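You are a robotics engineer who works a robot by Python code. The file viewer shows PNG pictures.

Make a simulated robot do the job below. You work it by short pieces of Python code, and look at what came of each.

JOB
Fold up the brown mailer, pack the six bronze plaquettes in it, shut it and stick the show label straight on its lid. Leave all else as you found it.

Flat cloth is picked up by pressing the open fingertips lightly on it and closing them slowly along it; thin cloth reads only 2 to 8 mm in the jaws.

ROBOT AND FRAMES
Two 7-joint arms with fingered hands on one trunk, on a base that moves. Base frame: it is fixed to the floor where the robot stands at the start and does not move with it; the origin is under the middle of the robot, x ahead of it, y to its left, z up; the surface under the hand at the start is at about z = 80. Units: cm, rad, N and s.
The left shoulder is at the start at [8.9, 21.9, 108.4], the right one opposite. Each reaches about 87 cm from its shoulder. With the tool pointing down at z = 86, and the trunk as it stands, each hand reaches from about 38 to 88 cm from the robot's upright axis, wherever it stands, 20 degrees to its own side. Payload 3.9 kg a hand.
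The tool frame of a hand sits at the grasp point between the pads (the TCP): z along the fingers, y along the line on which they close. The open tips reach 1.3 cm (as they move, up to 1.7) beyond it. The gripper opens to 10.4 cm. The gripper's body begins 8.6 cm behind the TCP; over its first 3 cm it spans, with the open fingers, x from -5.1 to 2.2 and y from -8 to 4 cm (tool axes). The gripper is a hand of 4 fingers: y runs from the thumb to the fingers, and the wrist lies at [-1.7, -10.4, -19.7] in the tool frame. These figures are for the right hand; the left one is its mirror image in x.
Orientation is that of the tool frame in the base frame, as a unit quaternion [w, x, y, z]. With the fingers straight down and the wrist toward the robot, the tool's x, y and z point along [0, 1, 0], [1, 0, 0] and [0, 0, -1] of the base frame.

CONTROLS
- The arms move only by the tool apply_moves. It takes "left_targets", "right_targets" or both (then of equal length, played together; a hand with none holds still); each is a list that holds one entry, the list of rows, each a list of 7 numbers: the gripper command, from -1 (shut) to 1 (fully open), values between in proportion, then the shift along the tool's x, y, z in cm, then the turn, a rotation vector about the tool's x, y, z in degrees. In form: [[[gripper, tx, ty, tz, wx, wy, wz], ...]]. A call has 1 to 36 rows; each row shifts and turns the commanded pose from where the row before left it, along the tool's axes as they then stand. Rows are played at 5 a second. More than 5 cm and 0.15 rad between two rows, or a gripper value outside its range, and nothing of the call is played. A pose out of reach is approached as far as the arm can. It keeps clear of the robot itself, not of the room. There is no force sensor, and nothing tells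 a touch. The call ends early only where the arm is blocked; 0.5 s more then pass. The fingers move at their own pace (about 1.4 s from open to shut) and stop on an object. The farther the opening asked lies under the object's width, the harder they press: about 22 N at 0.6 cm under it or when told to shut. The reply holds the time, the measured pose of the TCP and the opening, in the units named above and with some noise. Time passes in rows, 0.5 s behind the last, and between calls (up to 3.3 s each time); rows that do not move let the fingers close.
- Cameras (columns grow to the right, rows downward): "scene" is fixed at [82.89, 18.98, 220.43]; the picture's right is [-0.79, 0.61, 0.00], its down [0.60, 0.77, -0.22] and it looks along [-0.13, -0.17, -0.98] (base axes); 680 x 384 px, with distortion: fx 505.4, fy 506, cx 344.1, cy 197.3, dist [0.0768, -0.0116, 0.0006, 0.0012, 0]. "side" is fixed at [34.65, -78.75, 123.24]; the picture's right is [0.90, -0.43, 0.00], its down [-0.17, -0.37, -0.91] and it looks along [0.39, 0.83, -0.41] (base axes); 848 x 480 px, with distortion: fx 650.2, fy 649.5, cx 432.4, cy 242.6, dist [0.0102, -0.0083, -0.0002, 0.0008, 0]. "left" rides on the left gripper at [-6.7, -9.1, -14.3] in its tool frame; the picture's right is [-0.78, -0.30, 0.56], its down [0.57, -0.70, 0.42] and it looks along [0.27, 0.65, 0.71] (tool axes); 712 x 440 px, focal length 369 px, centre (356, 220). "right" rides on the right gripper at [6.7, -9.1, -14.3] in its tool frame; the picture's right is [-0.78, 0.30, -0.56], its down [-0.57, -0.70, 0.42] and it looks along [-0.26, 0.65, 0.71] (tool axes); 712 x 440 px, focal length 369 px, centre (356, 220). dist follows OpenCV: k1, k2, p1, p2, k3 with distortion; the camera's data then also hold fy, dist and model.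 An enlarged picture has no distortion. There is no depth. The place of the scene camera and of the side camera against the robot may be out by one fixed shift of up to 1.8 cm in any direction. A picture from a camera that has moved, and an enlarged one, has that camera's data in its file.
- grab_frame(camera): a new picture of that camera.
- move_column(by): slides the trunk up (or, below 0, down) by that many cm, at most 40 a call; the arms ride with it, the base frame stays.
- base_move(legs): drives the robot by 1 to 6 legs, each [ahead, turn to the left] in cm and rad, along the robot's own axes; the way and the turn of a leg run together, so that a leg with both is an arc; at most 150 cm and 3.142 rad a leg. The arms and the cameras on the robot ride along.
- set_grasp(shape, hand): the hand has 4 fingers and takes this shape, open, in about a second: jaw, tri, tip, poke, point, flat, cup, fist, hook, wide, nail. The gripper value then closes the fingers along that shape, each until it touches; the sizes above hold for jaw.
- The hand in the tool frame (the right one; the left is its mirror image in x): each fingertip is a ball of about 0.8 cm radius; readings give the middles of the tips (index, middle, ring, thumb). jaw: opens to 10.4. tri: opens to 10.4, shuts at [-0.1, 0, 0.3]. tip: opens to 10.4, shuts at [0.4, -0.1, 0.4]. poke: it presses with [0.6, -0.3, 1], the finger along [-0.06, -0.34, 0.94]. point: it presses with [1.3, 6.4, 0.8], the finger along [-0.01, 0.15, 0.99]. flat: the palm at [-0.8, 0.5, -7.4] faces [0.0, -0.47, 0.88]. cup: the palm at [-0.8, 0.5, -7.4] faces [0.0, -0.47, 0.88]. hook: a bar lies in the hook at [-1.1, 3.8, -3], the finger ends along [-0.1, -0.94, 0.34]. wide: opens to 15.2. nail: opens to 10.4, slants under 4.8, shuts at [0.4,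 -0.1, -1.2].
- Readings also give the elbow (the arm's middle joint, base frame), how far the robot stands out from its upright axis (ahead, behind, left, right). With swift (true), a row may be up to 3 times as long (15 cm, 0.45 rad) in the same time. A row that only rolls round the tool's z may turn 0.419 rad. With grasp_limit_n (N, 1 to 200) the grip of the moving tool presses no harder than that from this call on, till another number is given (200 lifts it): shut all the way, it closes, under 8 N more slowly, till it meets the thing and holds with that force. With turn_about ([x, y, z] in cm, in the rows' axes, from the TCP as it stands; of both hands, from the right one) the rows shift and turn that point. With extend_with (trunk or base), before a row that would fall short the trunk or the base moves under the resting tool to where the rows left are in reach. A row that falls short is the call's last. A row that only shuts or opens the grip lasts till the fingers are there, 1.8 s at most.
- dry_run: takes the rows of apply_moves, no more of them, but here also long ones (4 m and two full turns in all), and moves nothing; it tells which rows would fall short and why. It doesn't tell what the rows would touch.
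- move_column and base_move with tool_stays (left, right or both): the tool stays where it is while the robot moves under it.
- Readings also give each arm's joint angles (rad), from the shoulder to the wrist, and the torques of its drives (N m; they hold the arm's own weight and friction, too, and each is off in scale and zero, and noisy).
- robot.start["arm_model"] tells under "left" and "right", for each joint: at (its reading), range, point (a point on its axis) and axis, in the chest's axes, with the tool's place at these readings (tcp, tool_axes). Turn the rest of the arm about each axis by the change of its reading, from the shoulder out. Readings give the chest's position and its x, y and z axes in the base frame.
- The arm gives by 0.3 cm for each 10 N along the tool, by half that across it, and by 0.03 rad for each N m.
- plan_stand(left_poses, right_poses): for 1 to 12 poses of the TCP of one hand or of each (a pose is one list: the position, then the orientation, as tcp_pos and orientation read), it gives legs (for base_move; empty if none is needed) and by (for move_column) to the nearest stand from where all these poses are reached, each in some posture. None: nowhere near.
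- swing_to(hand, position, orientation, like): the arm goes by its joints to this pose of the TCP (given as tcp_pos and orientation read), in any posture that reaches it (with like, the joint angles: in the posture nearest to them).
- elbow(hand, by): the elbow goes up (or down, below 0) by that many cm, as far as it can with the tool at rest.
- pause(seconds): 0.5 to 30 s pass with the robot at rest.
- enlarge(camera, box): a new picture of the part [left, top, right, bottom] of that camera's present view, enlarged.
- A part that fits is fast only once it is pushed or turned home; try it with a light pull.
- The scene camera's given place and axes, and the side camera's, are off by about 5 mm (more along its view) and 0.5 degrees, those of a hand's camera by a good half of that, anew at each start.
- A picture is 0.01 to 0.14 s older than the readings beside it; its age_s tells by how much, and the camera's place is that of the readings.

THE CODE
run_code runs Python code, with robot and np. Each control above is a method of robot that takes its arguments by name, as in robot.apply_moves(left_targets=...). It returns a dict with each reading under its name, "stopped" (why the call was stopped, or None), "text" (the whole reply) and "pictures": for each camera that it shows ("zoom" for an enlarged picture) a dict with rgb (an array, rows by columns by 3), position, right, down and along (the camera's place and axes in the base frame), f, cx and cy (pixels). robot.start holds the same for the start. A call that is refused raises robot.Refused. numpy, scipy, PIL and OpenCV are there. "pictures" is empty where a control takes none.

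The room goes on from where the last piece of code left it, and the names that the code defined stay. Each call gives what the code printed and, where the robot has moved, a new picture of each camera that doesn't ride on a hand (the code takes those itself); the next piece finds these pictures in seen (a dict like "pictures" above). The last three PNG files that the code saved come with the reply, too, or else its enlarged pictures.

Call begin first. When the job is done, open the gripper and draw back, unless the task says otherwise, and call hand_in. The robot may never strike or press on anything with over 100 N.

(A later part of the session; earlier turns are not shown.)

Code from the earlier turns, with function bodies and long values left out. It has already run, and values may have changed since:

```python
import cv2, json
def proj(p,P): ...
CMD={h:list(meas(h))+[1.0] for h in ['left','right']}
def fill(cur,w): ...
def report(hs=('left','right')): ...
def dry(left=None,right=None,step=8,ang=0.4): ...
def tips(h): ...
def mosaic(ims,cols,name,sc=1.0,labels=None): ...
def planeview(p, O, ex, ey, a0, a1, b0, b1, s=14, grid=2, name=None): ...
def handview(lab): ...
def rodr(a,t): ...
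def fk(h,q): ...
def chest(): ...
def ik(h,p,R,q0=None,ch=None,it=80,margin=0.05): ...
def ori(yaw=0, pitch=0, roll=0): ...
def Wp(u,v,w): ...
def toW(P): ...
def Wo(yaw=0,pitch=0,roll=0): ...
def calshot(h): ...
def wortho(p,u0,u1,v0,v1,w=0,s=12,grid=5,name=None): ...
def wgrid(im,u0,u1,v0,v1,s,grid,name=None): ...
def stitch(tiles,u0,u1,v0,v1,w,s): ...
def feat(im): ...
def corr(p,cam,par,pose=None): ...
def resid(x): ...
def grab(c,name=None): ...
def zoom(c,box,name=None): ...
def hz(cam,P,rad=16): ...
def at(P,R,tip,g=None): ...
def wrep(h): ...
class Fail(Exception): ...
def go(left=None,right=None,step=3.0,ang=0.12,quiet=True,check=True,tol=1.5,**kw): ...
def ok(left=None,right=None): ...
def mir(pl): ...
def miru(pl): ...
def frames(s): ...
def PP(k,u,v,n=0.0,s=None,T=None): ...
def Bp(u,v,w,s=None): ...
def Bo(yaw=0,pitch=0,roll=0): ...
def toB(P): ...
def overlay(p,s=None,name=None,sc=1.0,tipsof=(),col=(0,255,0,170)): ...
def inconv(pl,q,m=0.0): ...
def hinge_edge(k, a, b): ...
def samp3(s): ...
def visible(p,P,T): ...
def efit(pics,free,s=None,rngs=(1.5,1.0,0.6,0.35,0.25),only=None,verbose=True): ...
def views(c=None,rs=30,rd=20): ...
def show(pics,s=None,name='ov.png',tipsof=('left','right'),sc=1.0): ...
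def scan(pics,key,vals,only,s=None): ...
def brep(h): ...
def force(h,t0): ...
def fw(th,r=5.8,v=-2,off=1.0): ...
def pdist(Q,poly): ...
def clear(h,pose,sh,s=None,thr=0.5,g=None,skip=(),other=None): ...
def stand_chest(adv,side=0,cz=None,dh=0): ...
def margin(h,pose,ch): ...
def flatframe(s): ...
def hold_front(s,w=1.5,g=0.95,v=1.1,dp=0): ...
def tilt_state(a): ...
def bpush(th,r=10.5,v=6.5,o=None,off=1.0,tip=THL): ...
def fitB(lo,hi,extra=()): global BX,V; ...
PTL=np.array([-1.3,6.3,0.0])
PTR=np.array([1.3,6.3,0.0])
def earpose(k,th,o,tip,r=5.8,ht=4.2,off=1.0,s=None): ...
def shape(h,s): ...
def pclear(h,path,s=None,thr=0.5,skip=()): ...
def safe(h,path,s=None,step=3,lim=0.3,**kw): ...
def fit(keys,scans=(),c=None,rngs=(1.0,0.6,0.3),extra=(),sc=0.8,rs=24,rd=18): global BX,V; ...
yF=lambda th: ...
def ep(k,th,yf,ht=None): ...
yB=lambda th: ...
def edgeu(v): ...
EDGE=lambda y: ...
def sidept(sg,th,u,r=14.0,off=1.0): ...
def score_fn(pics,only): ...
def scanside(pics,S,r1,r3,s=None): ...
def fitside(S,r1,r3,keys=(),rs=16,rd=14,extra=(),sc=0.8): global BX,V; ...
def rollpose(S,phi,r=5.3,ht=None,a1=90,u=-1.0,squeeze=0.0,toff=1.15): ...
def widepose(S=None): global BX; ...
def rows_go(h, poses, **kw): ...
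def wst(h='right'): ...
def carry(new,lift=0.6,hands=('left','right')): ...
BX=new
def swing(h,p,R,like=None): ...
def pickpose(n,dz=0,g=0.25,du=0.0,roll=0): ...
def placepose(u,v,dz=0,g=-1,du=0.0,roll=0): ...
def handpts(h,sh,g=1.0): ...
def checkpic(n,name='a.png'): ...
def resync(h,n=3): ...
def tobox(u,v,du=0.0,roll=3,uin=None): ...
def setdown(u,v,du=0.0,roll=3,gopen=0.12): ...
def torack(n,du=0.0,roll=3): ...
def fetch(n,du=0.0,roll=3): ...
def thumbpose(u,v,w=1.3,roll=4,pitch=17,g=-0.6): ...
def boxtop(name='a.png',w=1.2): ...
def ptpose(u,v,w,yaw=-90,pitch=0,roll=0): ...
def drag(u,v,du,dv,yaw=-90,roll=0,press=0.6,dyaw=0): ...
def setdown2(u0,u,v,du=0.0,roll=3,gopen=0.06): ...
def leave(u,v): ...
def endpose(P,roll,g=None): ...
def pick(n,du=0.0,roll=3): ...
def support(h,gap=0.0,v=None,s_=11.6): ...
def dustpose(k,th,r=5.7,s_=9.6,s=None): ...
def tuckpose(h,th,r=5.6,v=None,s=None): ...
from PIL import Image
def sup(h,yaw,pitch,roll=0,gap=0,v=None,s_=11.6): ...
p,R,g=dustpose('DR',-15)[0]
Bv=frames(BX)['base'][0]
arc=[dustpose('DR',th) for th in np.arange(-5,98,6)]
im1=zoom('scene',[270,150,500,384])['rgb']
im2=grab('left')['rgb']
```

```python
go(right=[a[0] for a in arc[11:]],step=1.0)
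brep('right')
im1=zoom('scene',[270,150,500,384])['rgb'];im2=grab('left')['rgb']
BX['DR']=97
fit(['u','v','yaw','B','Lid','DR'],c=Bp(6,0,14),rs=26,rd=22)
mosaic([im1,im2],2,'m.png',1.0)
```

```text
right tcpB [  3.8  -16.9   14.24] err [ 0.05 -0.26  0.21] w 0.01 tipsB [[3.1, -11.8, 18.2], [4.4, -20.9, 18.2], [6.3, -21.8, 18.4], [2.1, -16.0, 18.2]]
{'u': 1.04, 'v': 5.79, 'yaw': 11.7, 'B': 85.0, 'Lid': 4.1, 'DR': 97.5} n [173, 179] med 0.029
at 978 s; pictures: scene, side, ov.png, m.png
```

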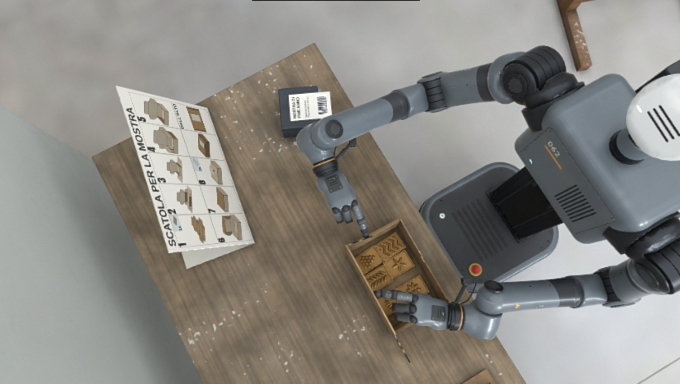

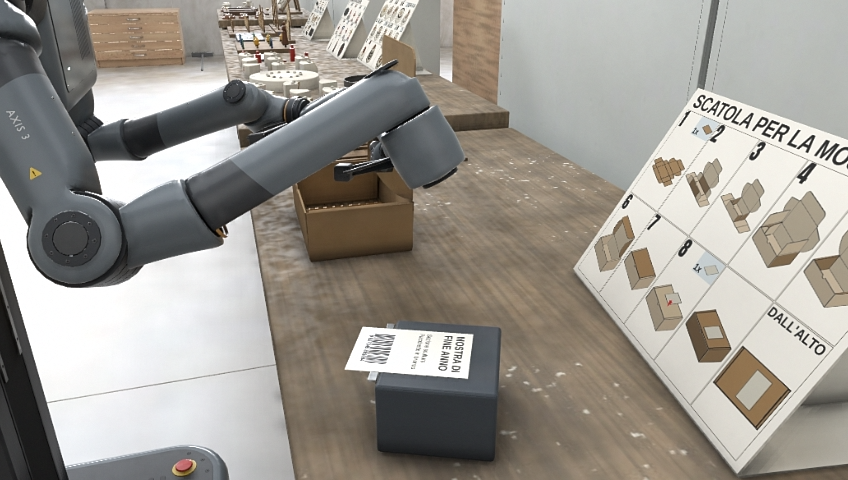

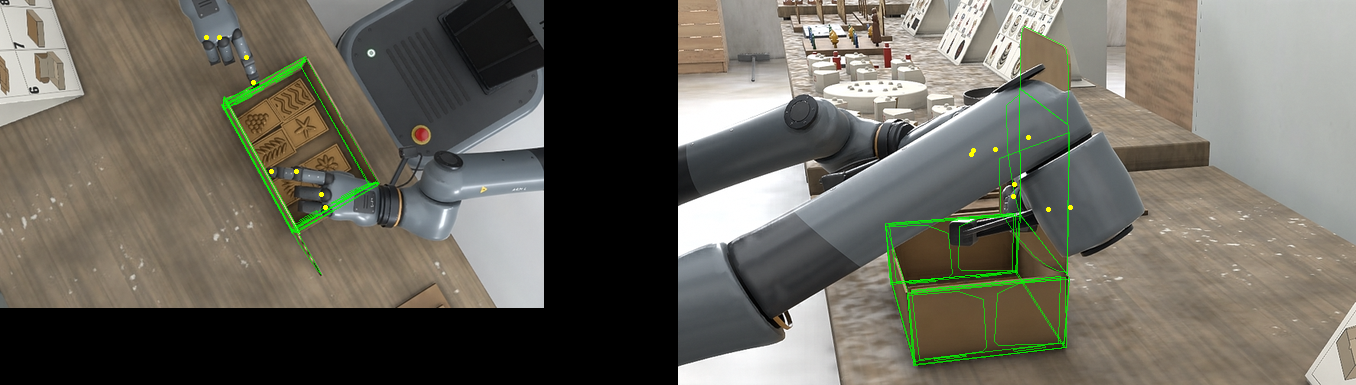

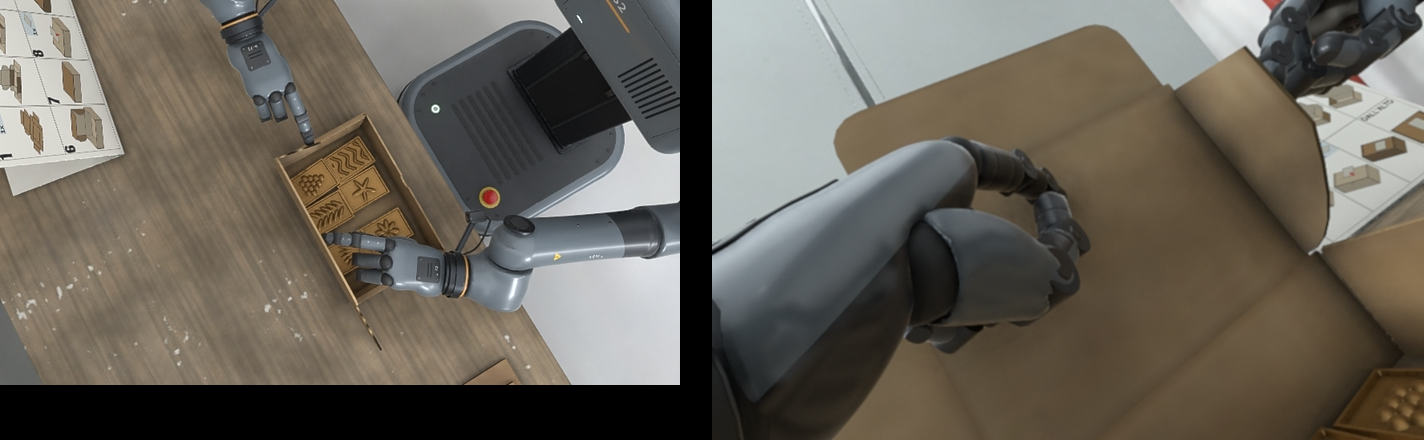

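```python
BX['v']=5.96
go(right=[a[0] for a in arc[::-1][1:10]],step=1.5)
p,R,g=CMD['right']
BX['DR']=63
safe('right',[(p+Bv@[1,-4,2],R,None),(Bp(8,-26,30),Bo(80,35),None)],lim=0.0)
fit(['u','v','yaw','B','Lid','DR','T','DL'],scans=[('DR',45,85,None)],c=Bp(6,0,14),rs=26,rd=22)
mosaic([grab('left')['rgb'],grab('right')['rgb']],2,'m.png',1.0)
tarc=[tuckpose('right',th) for th in np.arange(-10,101,5.5)]
for ps,st in tarc[::2]: print(round(st['T']),toB(ps[0]),clear('right',ps,'point',st,other=('left',CMD['left'],'point')),clear('left',CMD['left'],'point',st))
```

```text
{'u': 1.03, 'v': 5.89, 'yaw': 11.8, 'B': 86.5, 'Lid': 0.9, 'DR': 60.9, 'T': 0.2, 'DL': 2.1} n [201, 248] med 0.03
-10 [13.59 -6.86 25.37] {'idx-T': -0.1, 'thTip-T': -0.0, 'idxTip-T': 0.0, 'th-T': 0.1} {'idxTip-Lid': 0.3}
1 [12.54 -6.87 25.7 ] {'thTip-T': 0.0, 'idxTip-T': 0.0, 'th-T': 0.1, 'idx-T': 0.1} {'idxTip-Lid': 0.3}
12 [11.32 -7.   25.92] {'th-T': -0.1, 'thTip-T': 0.0, 'idxTip-T': 0.0, 'idx-T': 0.2} {'idxTip-Lid': 0.3}
23 [10.1  -7.12 25.93] {'th-T': -0.2, 'thTip-T': 0.0, 'idxTip-T': 0.0, 'idx-T': 0.3} {'idxTip-Lid': 0.3}
34 [ 8.9  -7.24 25.74] {'th-T': -0.3, 'idxTip-T': 0.0, 'thTip-T': 0.1, 'idx-T': 0.4} {'idxTip-Lid': 0.3}
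45 [ 7.78 -7.35 25.35] {'th-T': -0.3, 'idxTip-T': 0.0, 'thTip-T': 0.2} {'idxTip-Lid': 0.3}
56 [ 6.77 -7.45 24.79] {'th-T': -0.2, 'idxTip-T': 0.0, 'thTip-T': 0.3} {'idxTip-Lid': 0.3}
67 [ 5.89 -7.55 24.08] {'idxTip-T': 0.0, 'th-T': 0.0} {'idxTip-Lid': 0.3}
78 [ 5.18 -7.64 23.24] {'idxTip-T': 0.0, 'mid-T': 0.3, 'th-T': 0.3} {'idxTip-Lid': 0.3}
89 [ 4.65 -7.72 22.32] {'mid-T': -0.0, 'idxTip-T': 0.0, 'ring-T': 0.5} {'idxTip-Lid': 0.3}
100 [ 4.33 -7.8  21.35] {'mid-T': -0.2, 'ring-T': -0.1, 'idxTip-T': 0.0} {'idxTip-Lid': 0.3, 'mid-T': 0.4}
at 982 s; pictures: scene, side, ov.png, m.png
```

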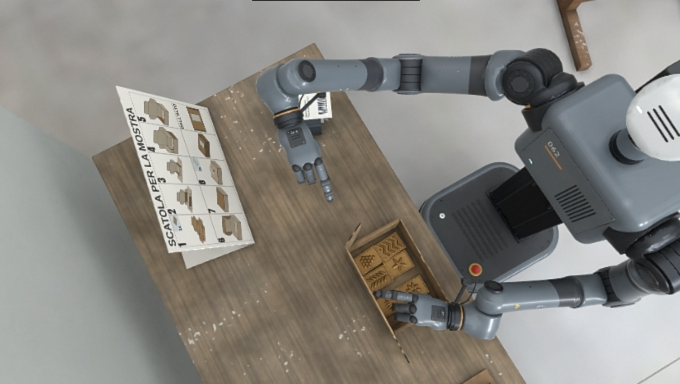

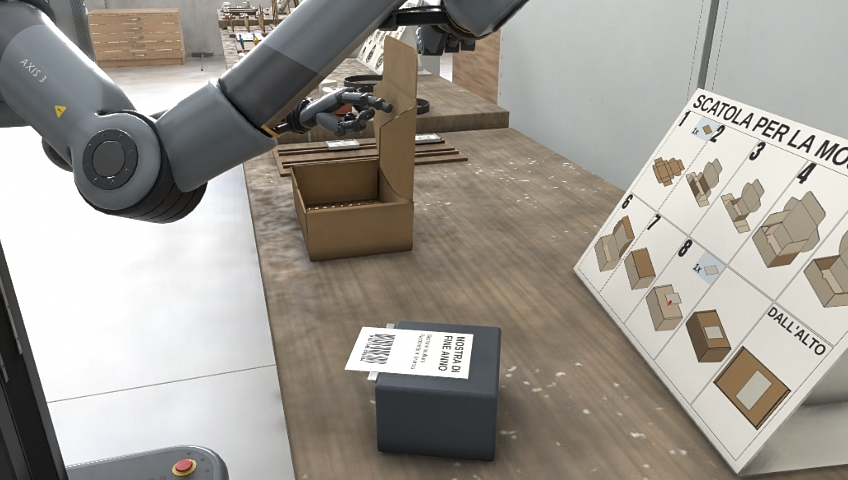

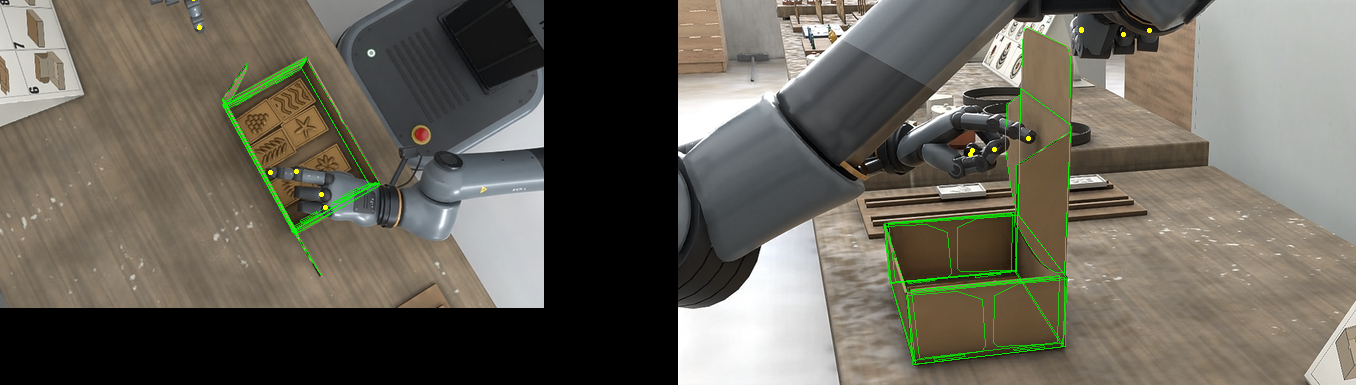

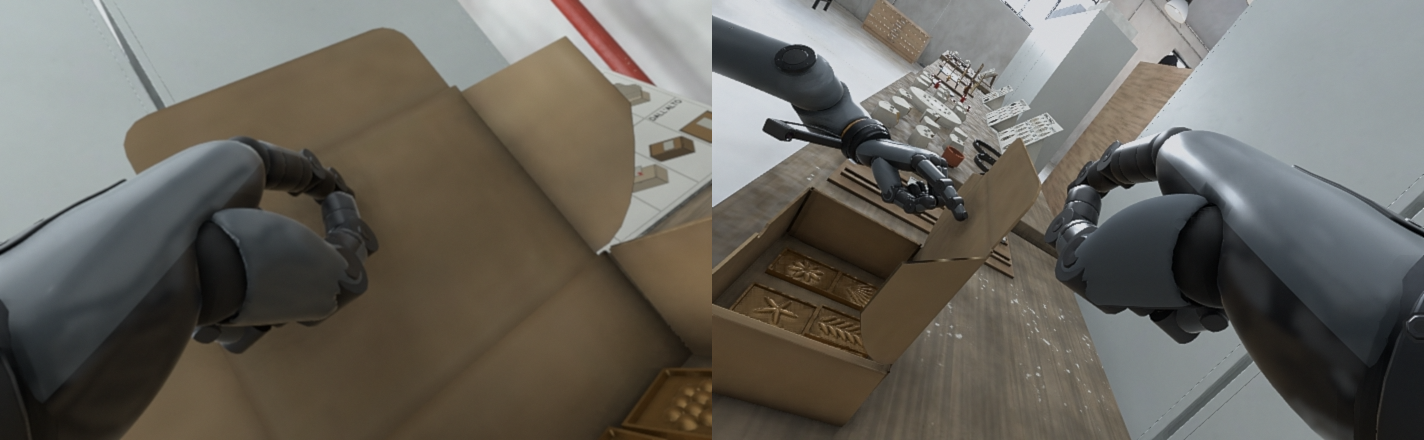

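```python
p,R,g=tuckpose('right',-16)[0]
path=[(p+Bv@[1,-12,3],R,None),(p+Bv@[0.8,0,0],R,None),(p,R,None)]
print(pclear('right',path),ok(right=path+[a[0] for a in tarc]))
safe('right',path,lim=0.0)
go(right=[a[0] for a in tarc[:11]],step=1.0)
brep('right');brep('left')
BX['T']=tarc[10][1]['T']
fit(['u','v','yaw','B','Lid','T'],c=Bp(6,0,16),rs=26,rd=22)
mosaic([grab('left')['rgb'],grab('right')['rgb']],2,'m.png',1.0)
```

```text
{} OK
right tcpB [ 7.97 -7.52 25.65] err [ 0.19 -0.17  0.3 ] w 0.0 tipsB [[6.4, -2.1, 29.0], [9.2, -10.9, 30.1], [11.2, -11.4, 30.4], [6.0, -6.3, 29.6]]
left tcpB [ 5.61  4.31 14.32] err [-0.21 -0.25 -0.03] w 9.62 tipsB [[7.5, 1.3, 19.6], [2.1, 8.1, 16.6], [2.7, 10.1, 16.7], [4.0, 3.1, 18.2]]
{'u': 1.07, 'v': 5.99, 'yaw': 12.6, 'B': 83.8, 'Lid': 3.0, 'T': 47.3} n [110, 150] med 0.061
at 987 s; pictures: scene, side, ov.png, m.png
```

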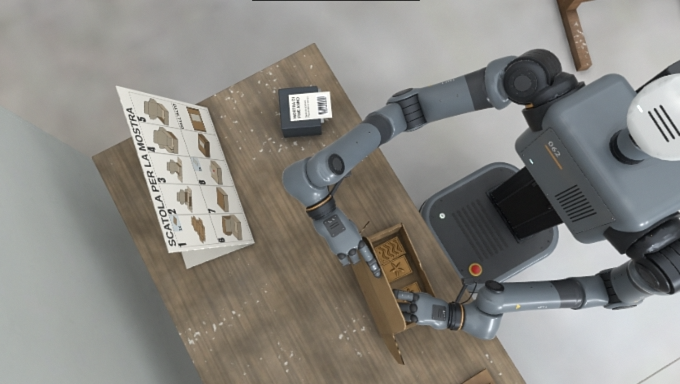

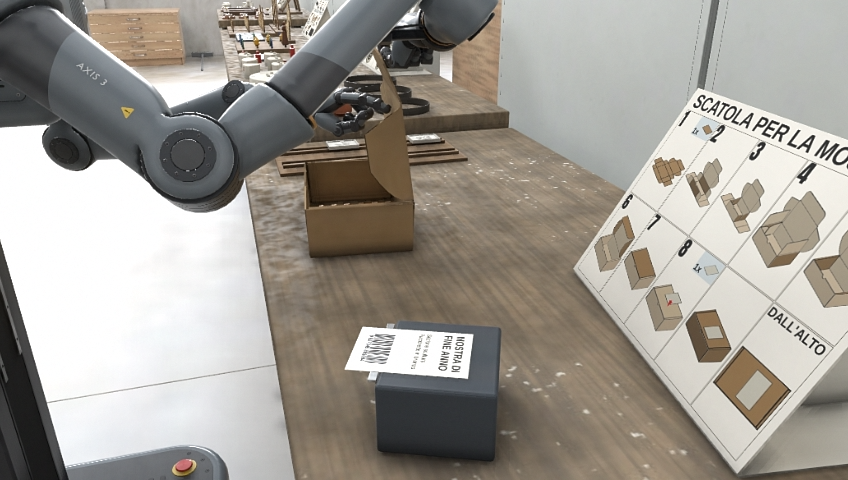

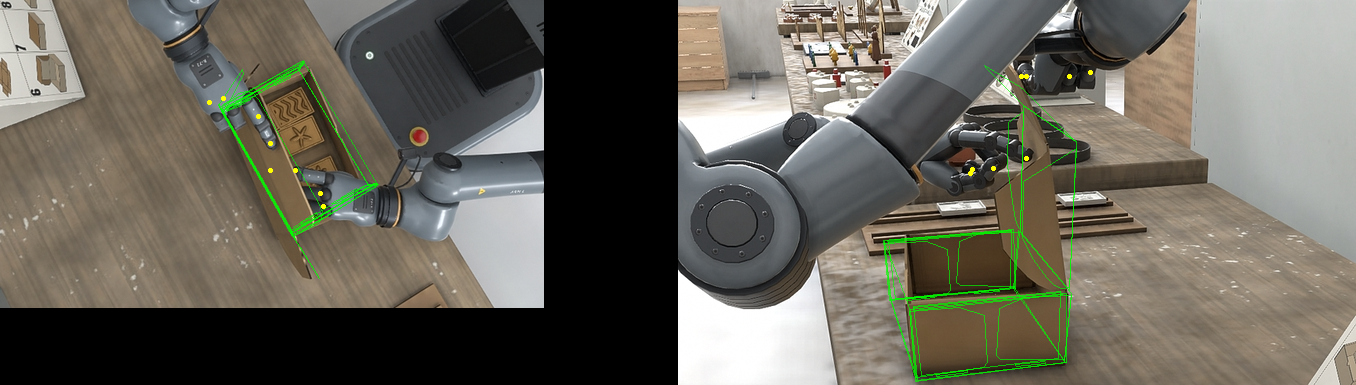

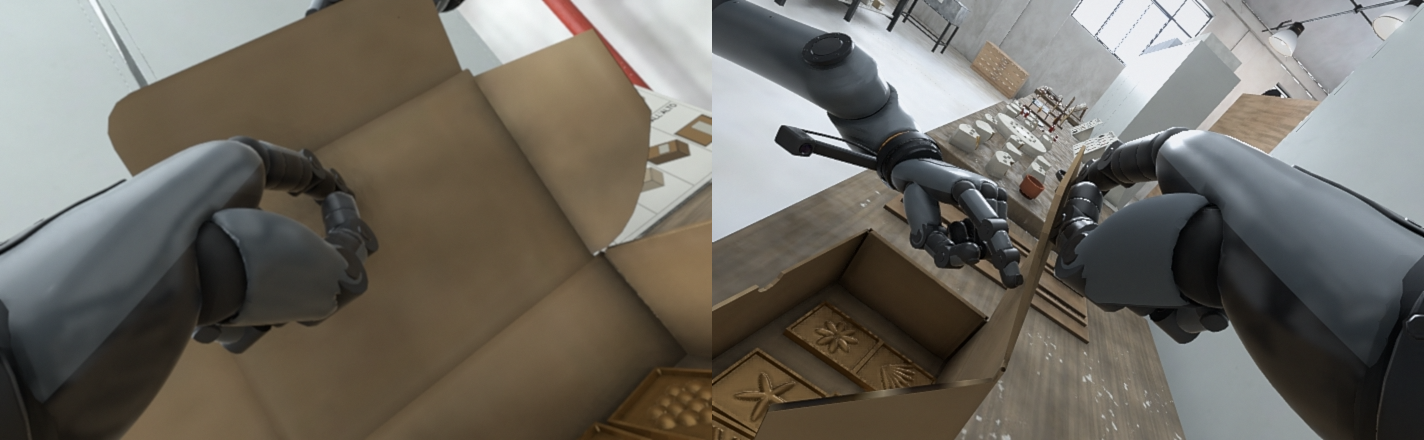

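```python
z1=zoom('scene',[310,200,470,384]);z2=zoom('side',[270,30,470,280])
Image.fromarray(z1['rgb']).save('a.png');Image.fromarray(z2['rgb']).save('b.png')
print(z1['rgb'].shape,z2['rgb'].shape)
```

```text
(385, 680, 3) (482, 848, 3)
at 987 s; pictures: a.png, b.png
```

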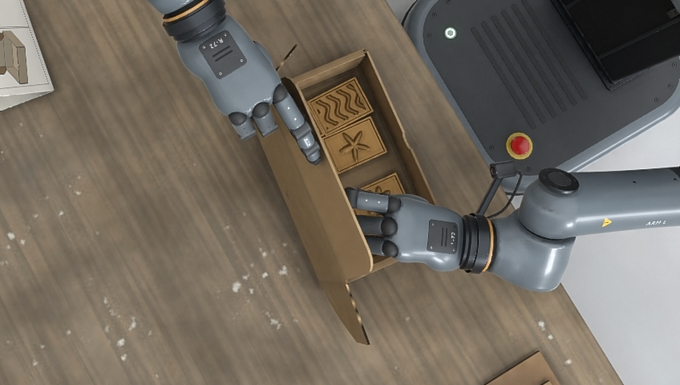

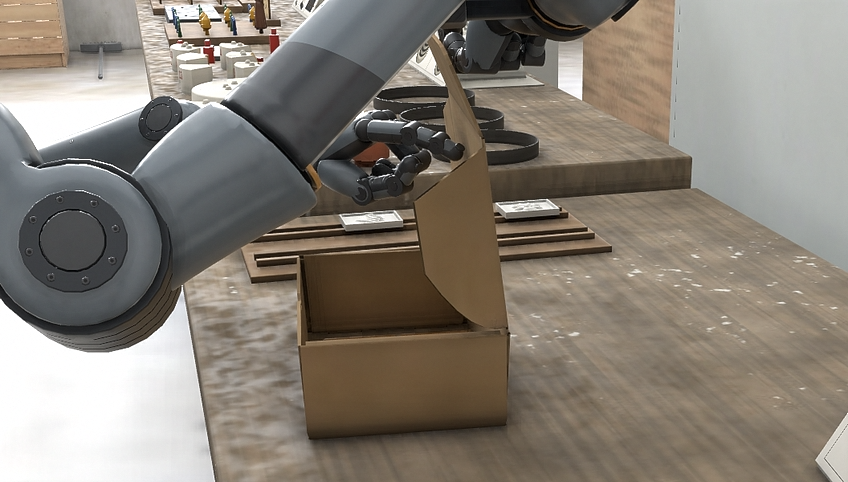

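```python
def score(pics,s):
    P,Dv,T=samp3(s);tot=0
    for p in pics:
        if '_G' not in p:
            i=cv2.GaussianBlur(np.log(np.asarray(p['rgb']).astype(np.float32)+12),(0,0),1.5);p['_G']=(cv2.Sobel(i,-1,1,0)/8,cv2.Sobel(i,-1,0,1)/8)
        gx,gy=p['_G'];uv=proj(p,P);t=proj(p,P+0.2*Dv)-uv;t/=np.linalg.norm(t,axis=1,keepdims=True)+1e-9;H,W=gx.shape[:2]
        m=visible(p,P,T)&(uv[:,0]>1)&(uv[:,0]<W-2)&(uv[:,1]>1)&(uv[:,1]<H-2)
        i=uv[m].round().astype(int);g=gx[i[:,1],i[:,0]]*(-t[m,1:2])+gy[i[:,1],i[:,0]]*t[m,0:1]
        tot+=np.minimum(np.abs(g.mean(1))+1.5*np.abs(g[:,0]-g[:,2]),0.04).sum()
    return tot
V=views(Bp(6,0,14),26,22)
res=[]
for du,dy,lid,T_ in [(1.5,-6,10,30),(1,-4,8,35),(2,-8,12,25),(1.2,-6,8,25)]:
    s=dict(BX);s.update(u=1.03+du,v=5.96,yaw=11.7+dy,B=87,Lid=lid,T=T_,DR=61)
    s=efit(V,['u','v','yaw','B','Lid','T'],s=s,rngs=(1.5,1.0,0.6,0.3));res.append((score(V,s),s));print(res[-1][0])
BX=max(res,key=lambda x:x[0])[1];show(V,sc=1.0)
```

```text
{'u': 2.26, 'v': 6.8, 'yaw': 5.8, 'B': 85.2, 'Lid': 12.3, 'T': 13.1} n [135, 210] med 0.041
14.408033419607214
{'u': 2.27, 'v': 6.78, 'yaw': 5.6, 'B': 85.3, 'Lid': 12.2, 'T': 15.3} n [136, 211] med 0.031
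14.37701065260964
{'u': 2.26, 'v': 6.79, 'yaw': 5.8, 'B': 85.2, 'Lid': 12.4, 'T': 13.0} n [137, 210] med 0.039
14.426992919197321
{'u': 2.26, 'v': 6.8, 'yaw': 5.8, 'B': 85.3, 'Lid': 12.3, 'T': 13.0} n [137, 211] med 0.04
14.41489297611198
at 987 s; pictures: ov.png
```

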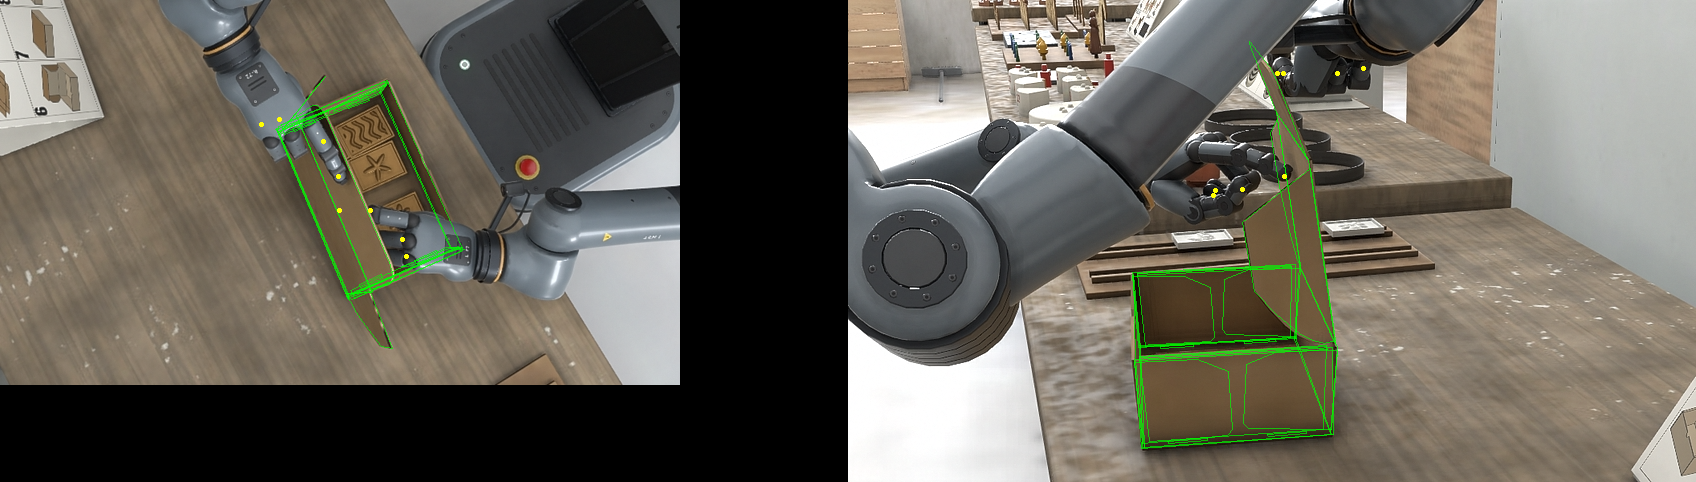

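```python
go(right=[a[0] for a in tarc[:10][::-1]],step=1.5)
p,R,g=CMD['right'];Bv=frames(BX)['base'][0]
go(right=[(p+Bv@[2.0,0,0],R,None)])
BX['Lid']=4;BX['T']=3
fit(['u','v','yaw','B','Lid','T','DR','DL'],c=Bp(6,0,16),rs=26,rd=22,rngs=(1.5,1.0,0.6,0.3),sc=1.0)
brep('left');brep('right')
print(clear('left',CMD['left'],'point',thr=3),clear('right',CMD['right'],'point',thr=3))
```

```text
{'u': 2.26, 'v': 6.78, 'yaw': 5.7, 'B': 87.7, 'Lid': 0.5, 'T': 3.4, 'DR': 59.2, 'DL': 1.7} n [182, 203] med 0.032
left tcpB [ 3.86  4.23 14.36] err [-0.13 -0.16  0.01] w 0.0 tipsB [[6.1, 1.4, 19.8], [-0.0, 7.7, 16.7], [0.3, 9.6, 16.7], [2.4, 2.9, 18.3]]
right tcpB [14.79 -6.25 25.64] err [-0.14 -0.1   0.27] w 0.0 tipsB [[12.1, -1.6, 29.3], [16.8, -9.6, 29.8], [18.9, -9.6, 30.1], [12.7, -5.8, 29.5]]
{'idxTip-Lid': 1.4, 'idx-Lid': 2.2} {'idxTip-T': 2.6, 'idx-T': 2.8}
at 991 s; pictures: scene, side, ov.png
```

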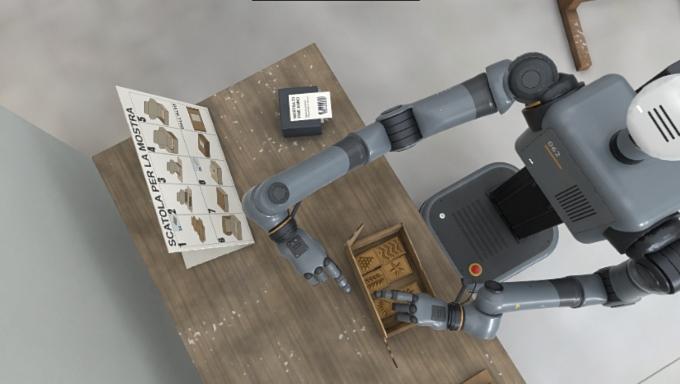

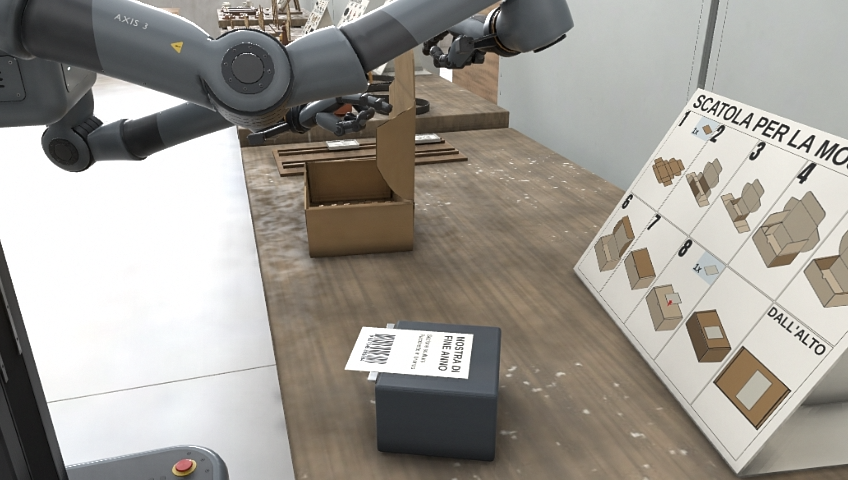

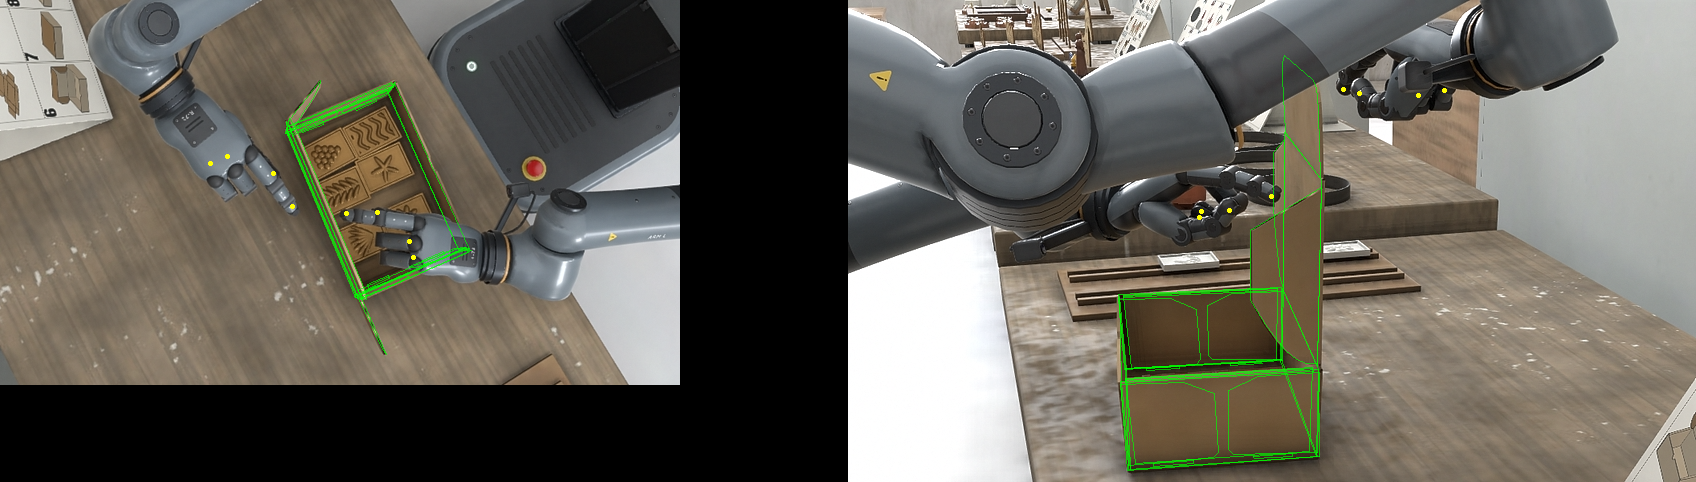

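```python
S1=dict(BX);S1.update(B=86,Lid=9)
def sup2(st,s_,v=-1.0,pitch=68,yaw=35,gap=0,roll=0,h='left'):
    sg=1 if h=='left' else -1
    return at(PP('Lid',15.9+s_,v,1.0+gap,st),Bo(-sg*yaw,pitch,sg*roll),PTL if sg>0 else PTR)
def tuck2(th,st,r=6.2,v=1.0):
    st=dict(st);st['T']=th;e=max(th+st['Lid']+st['B']-90,0)
    return at(PP('T',31.6+r,v,-1.0,st),Bo(104-e*0.17,35-e*0.16),PTR),st
ch=chest()
for th in [-10,0,20,40,55,70,85,97]:
    ps,st=tuck2(th,S1)
    print(th,round(margin('right',ps,ch),2),clear('right',ps,'point',st))
    for s_ in (14.2,13,12): print('     ',s_,{k:v for k,v in clear('left',sup2(S1,s_),'point',st,g=1,other=('right',(ps[0],ps[1],1),'point')).items() if k!='idxTip-Lid'})
print([margin('left',sup2(S1,s_),ch) for s_ in (14.2,12)])
```

```text
-10 0.52 {'idxTip-T': 0.0, 'idx-T': 0.1, 'thTip-T': 0.3, 'th-T': 0.5}
      14.2 {}
      13 {}
      12 {'wrist-L1': 0.3}
0 0.55 {'idxTip-T': 0.0, 'idx-T': 0.2, 'thTip-T': 0.3, 'th-T': 0.4}
      14.2 {}
      13 {}
      12 {'wrist-L1': 0.3}
20 0.64 {'idxTip-T': 0.0, 'th-T': 0.2, 'thTip-T': 0.3, 'idx-T': 0.4}
      14.2 {}
      13 {}
      12 {'wrist-L1': 0.3}
40 0.72 {'idxTip-T': 0.0, 'th-T': 0.2, 'thTip-T': 0.5}
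      14.2 {}
      13 {}
      12 {'wrist-L1': 0.3}
55 0.64 {'idxTip-T': 0.0, 'th-T': 0.5}
      14.2 {}
      13 {}
      12 {'wrist-L1': 0.3}
70 0.55 {'idxTip-T': 0.0}
      14.2 {'idx-OTHER': 1.0}
      13 {}
      12 {'wrist-L1': 0.3}
85 0.49 {'idxTip-T': 0.0}
      14.2 {'idx-T': -0.2, 'idx-OTHER': -0.1, 'mid-T': 0.3}
      13 {'idx-OTHER': 0.9}
      12 {'wrist-L1': 0.3, 'idx-OTHER': 1.8}
97 0.46 {'idxTip-T': 0.0, 'ring-T': 0.3, 'mid-T': 0.4}
      14.2 {'idx-T': -1.1, 'mid-T': -1.1, 'palm-T': -0.9, 'idx-OTHER': -0.9, 'ring-T': -0.6, 'idxTip-T': 0.4, 'thTip-OTHER': 1.2, 'palm-OTHER': 1.4, 'idxTip-OTHER': 1.6, 'th-OTHER': 1.6, 'mid-OTHER': 1.6}
      13 {'idx-OTHER': -0.1, 'mid-T': 0.1, 'idx-T': 0.1, 'palm-T': 0.3, 'palm-OTHER': 1.9}
      12 {'wrist-L1': 0.3, 'idx-OTHER': 0.7}
[np.float64(0.670978104702459), np.float64(0.7354961542818468)]
at 991 s; pictures: none, as the robot has not moved
```

```python
safe('left',[sup2(S1,14.2,pitch=66)])
safe('right',[tuck2(-12,BX)[0]],lim=0.2)
go(right=[tuck2(-3,BX)[0],tuck2(3,S1)[0]]+[tuck2(th,S1)[0] for th in (10,17,24,31)],step=0.8)
brep('left');brep('right')
BX.update(B=86,Lid=9,T=28)
fit(['u','v','yaw','B','Lid','T'],c=Bp(6,0,16),rs=26,rd=22,rngs=(1.5,1.0,0.6,0.3),sc=1.0)
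```

```text
left tcpB [ 4.82  1.37 16.39] err [-0.14 -0.17  0.04] w 9.59 tipsB [[6.1, -1.1, 22.0], [1.1, 5.3, 18.0], [1.6, 7.3, 17.9], [2.8, 0.5, 20.2]]
right tcpB [ 6.51 -4.22 26.47] err [0.12 0.04 0.25] w 0.0 tipsB [[4.5, 1.1, 29.6], [8.0, -7.4, 31.0], [10.0, -7.7, 31.3], [4.5, -3.2, 30.3]]
{'u': 2.26, 'v': 6.81, 'yaw': 5.7, 'B': 86.0, 'Lid': 10.2, 'T': 20.4} n [134, 225] med 0.039
at 996 s; pictures: scene, side, ov.png
```

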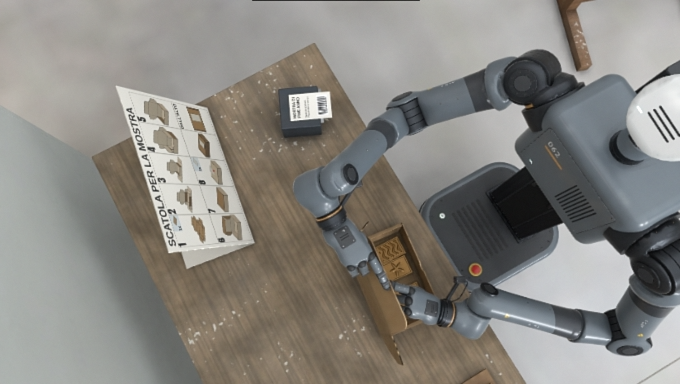

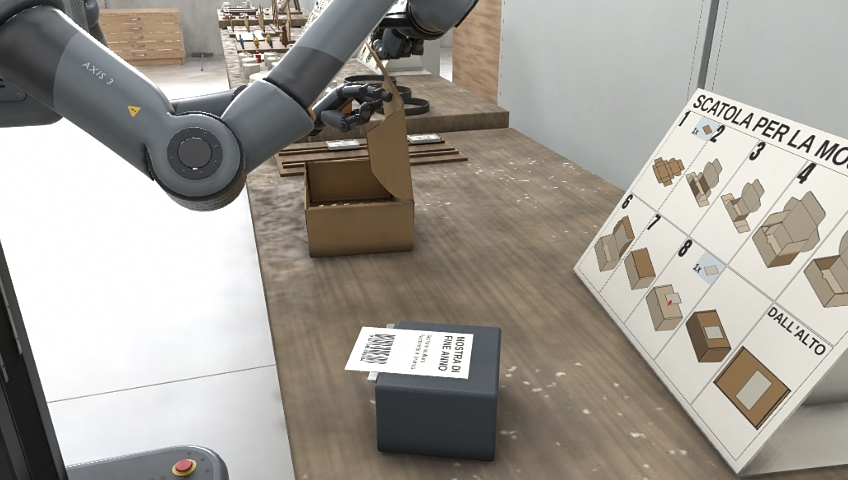

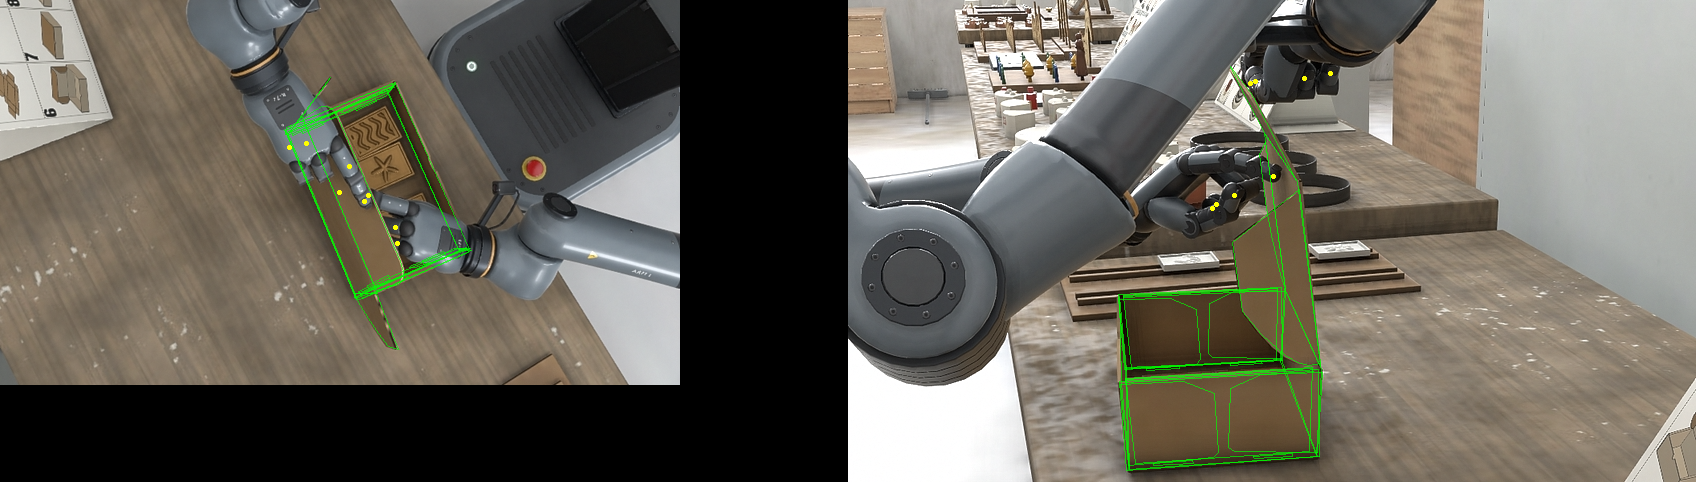

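```python
S1.update(Lid=10)
go(right=[tuck2(th,S1,r=5.9)[0] for th in (37,44,51,58)],step=0.8)
brep('left');brep('right')
BX.update(T=50)
fit(['u','v','yaw','B','Lid','T'],c=Bp(6,0,16),rs=26,rd=22,rngs=(1.5,1.0,0.6,0.3),sc=1.0)
mosaic([grab('left')['rgb'],grab('right')['rgb']],2,'m.png',1.0)
```

```text
left tcpB [ 4.88  1.31 16.3 ] err [-0.09 -0.2  -0.05] w 0.0 tipsB [[6.2, -1.3, 22.2], [1.1, 5.3, 17.9], [1.7, 7.2, 17.8], [2.9, 0.4, 20.1]]
right tcpB [ 3.59 -4.8  24.99] err [-0.08 -0.13  0.48] w 9.58 tipsB [[1.9, 0.8, 27.6], [4.8, -7.7, 29.7], [6.8, -8.1, 30.1], [1.7, -3.2, 28.7]]
{'u': 2.26, 'v': 6.78, 'yaw': 5.5, 'B': 86.1, 'Lid': 9.8, 'T': 50.8} n [110, 214] med 0.031
at 997 s; pictures: scene, side, ov.png, m.png
```

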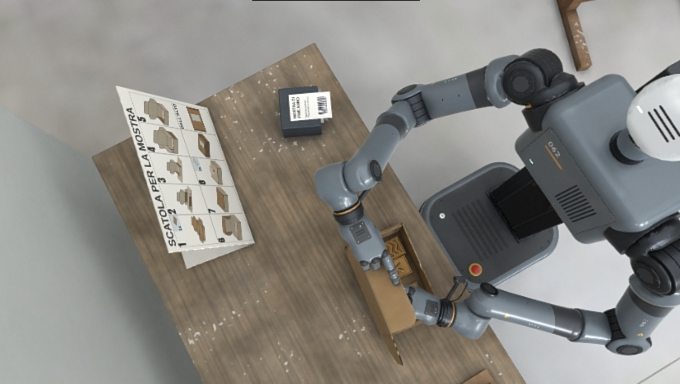

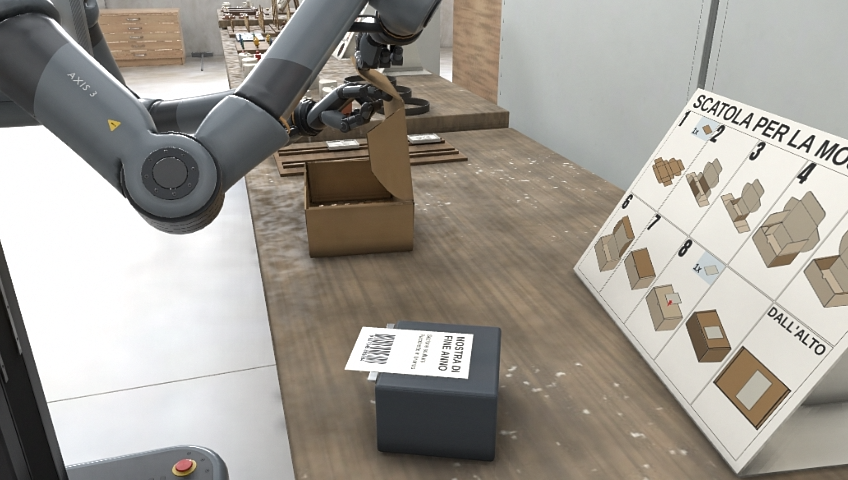

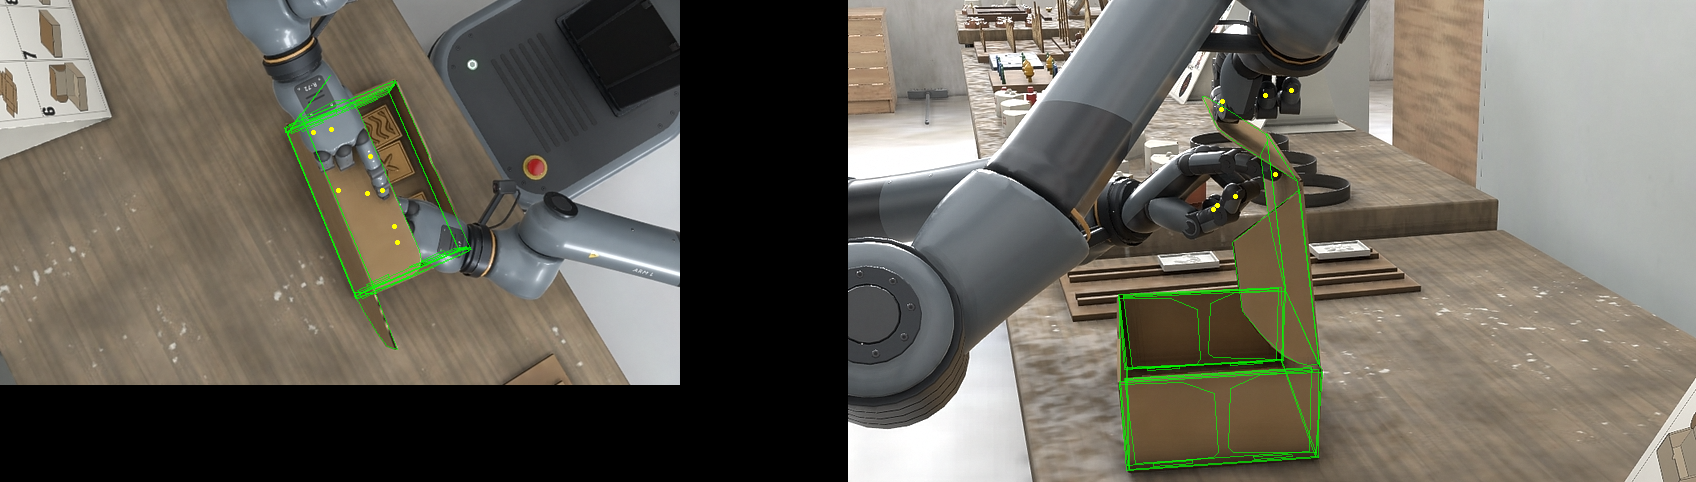

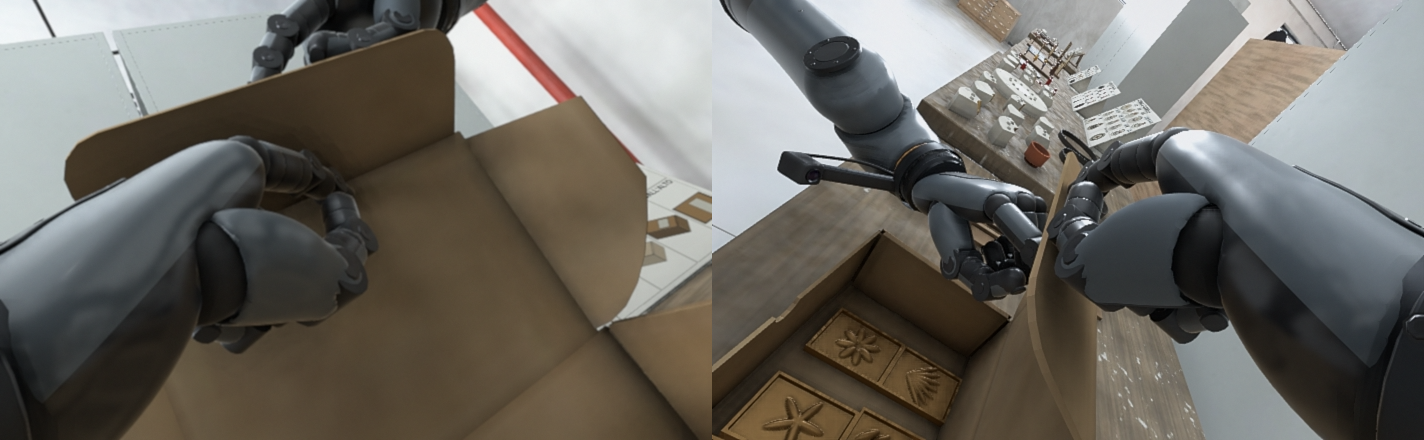

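```python
go(right=[tuck2(th,S1,r=5.8)[0] for th in (65,71,77)],step=0.8)
pl=sup2(S1,12.2,pitch=62,gap=0.15)
print(clear('left',pl,'point',dict(S1,T=97),g=1))
go(left=[pl],step=0.6)
BX.update(T=70)
fit(['u','v','yaw','B','Lid','T'],c=Bp(6,0,16),rs=26,rd=22,rngs=(1.5,1.0,0.6,0.3),sc=1.0)
brep('left');brep('right')
if abs(BX['u']-2.26)<0.3 and abs(BX['Lid']-10)<3:
    go(right=[tuck2(th,S1,r=5.8)[0] for th in (84,90,96,102)],step=0.8)
    BX.update(T=94)
    fit(['u','v','yaw','B','Lid','T'],c=Bp(6,0,16),rs=26,rd=22,rngs=(1.5,1.0,0.6,0.3),sc=1.0)
    brep('left');brep('right')
mosaic([grab('left')['rgb'],grab('right')['rgb']],2,'m.png',1.0)
```

```text
{'mid-T': -0.0, 'palm-T': 0.1, 'idx-T': 0.1, 'idxTip-Lid': 0.2, 'ring-T': 0.5}
{'u': 2.27, 'v': 6.7, 'yaw': 5.4, 'B': 85.9, 'Lid': 10.6, 'T': 67.9} n [101, 206] med 0.037
left tcpB [ 4.37  1.84 14.46] err [-0.08 -0.04 -0.04] w 9.6 tipsB [[6.1, -0.9, 19.9], [0.7, 5.7, 16.4], [1.3, 7.7, 16.4], [2.6, 0.8, 18.3]]
right tcpB [ 2.47 -4.73 23.28] err [-0.1   0.03  0.25] w 0.0 tipsB [[1.1, 1.2, 25.6], [3.5, -7.4, 28.2], [5.5, -8.0, 28.6], [0.5, -2.9, 26.8]]
{'u': 2.26, 'v': 6.69, 'yaw': 5.4, 'B': 85.9, 'Lid': 10.6, 'T': 89.2} n [95, 202] med 0.042
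left tcpB [ 4.39  1.86 14.5 ] err [-0.08 -0.02 -0.  ] w 0.0 tipsB [[6.1, -0.9, 20.1], [0.7, 5.8, 16.5], [1.3, 7.7, 16.4], [2.6, 0.8, 18.4]]
right tcpB [ 1.98 -4.98 21.41] err [0.05 0.   0.5 ] w 0.0 tipsB [[1.1, 1.2, 23.6], [2.8, -7.5, 26.5], [4.7, -8.1, 26.9], [0.3, -2.8, 24.8]]
at 1001 s; pictures: scene, side, ov.png, m.png
```

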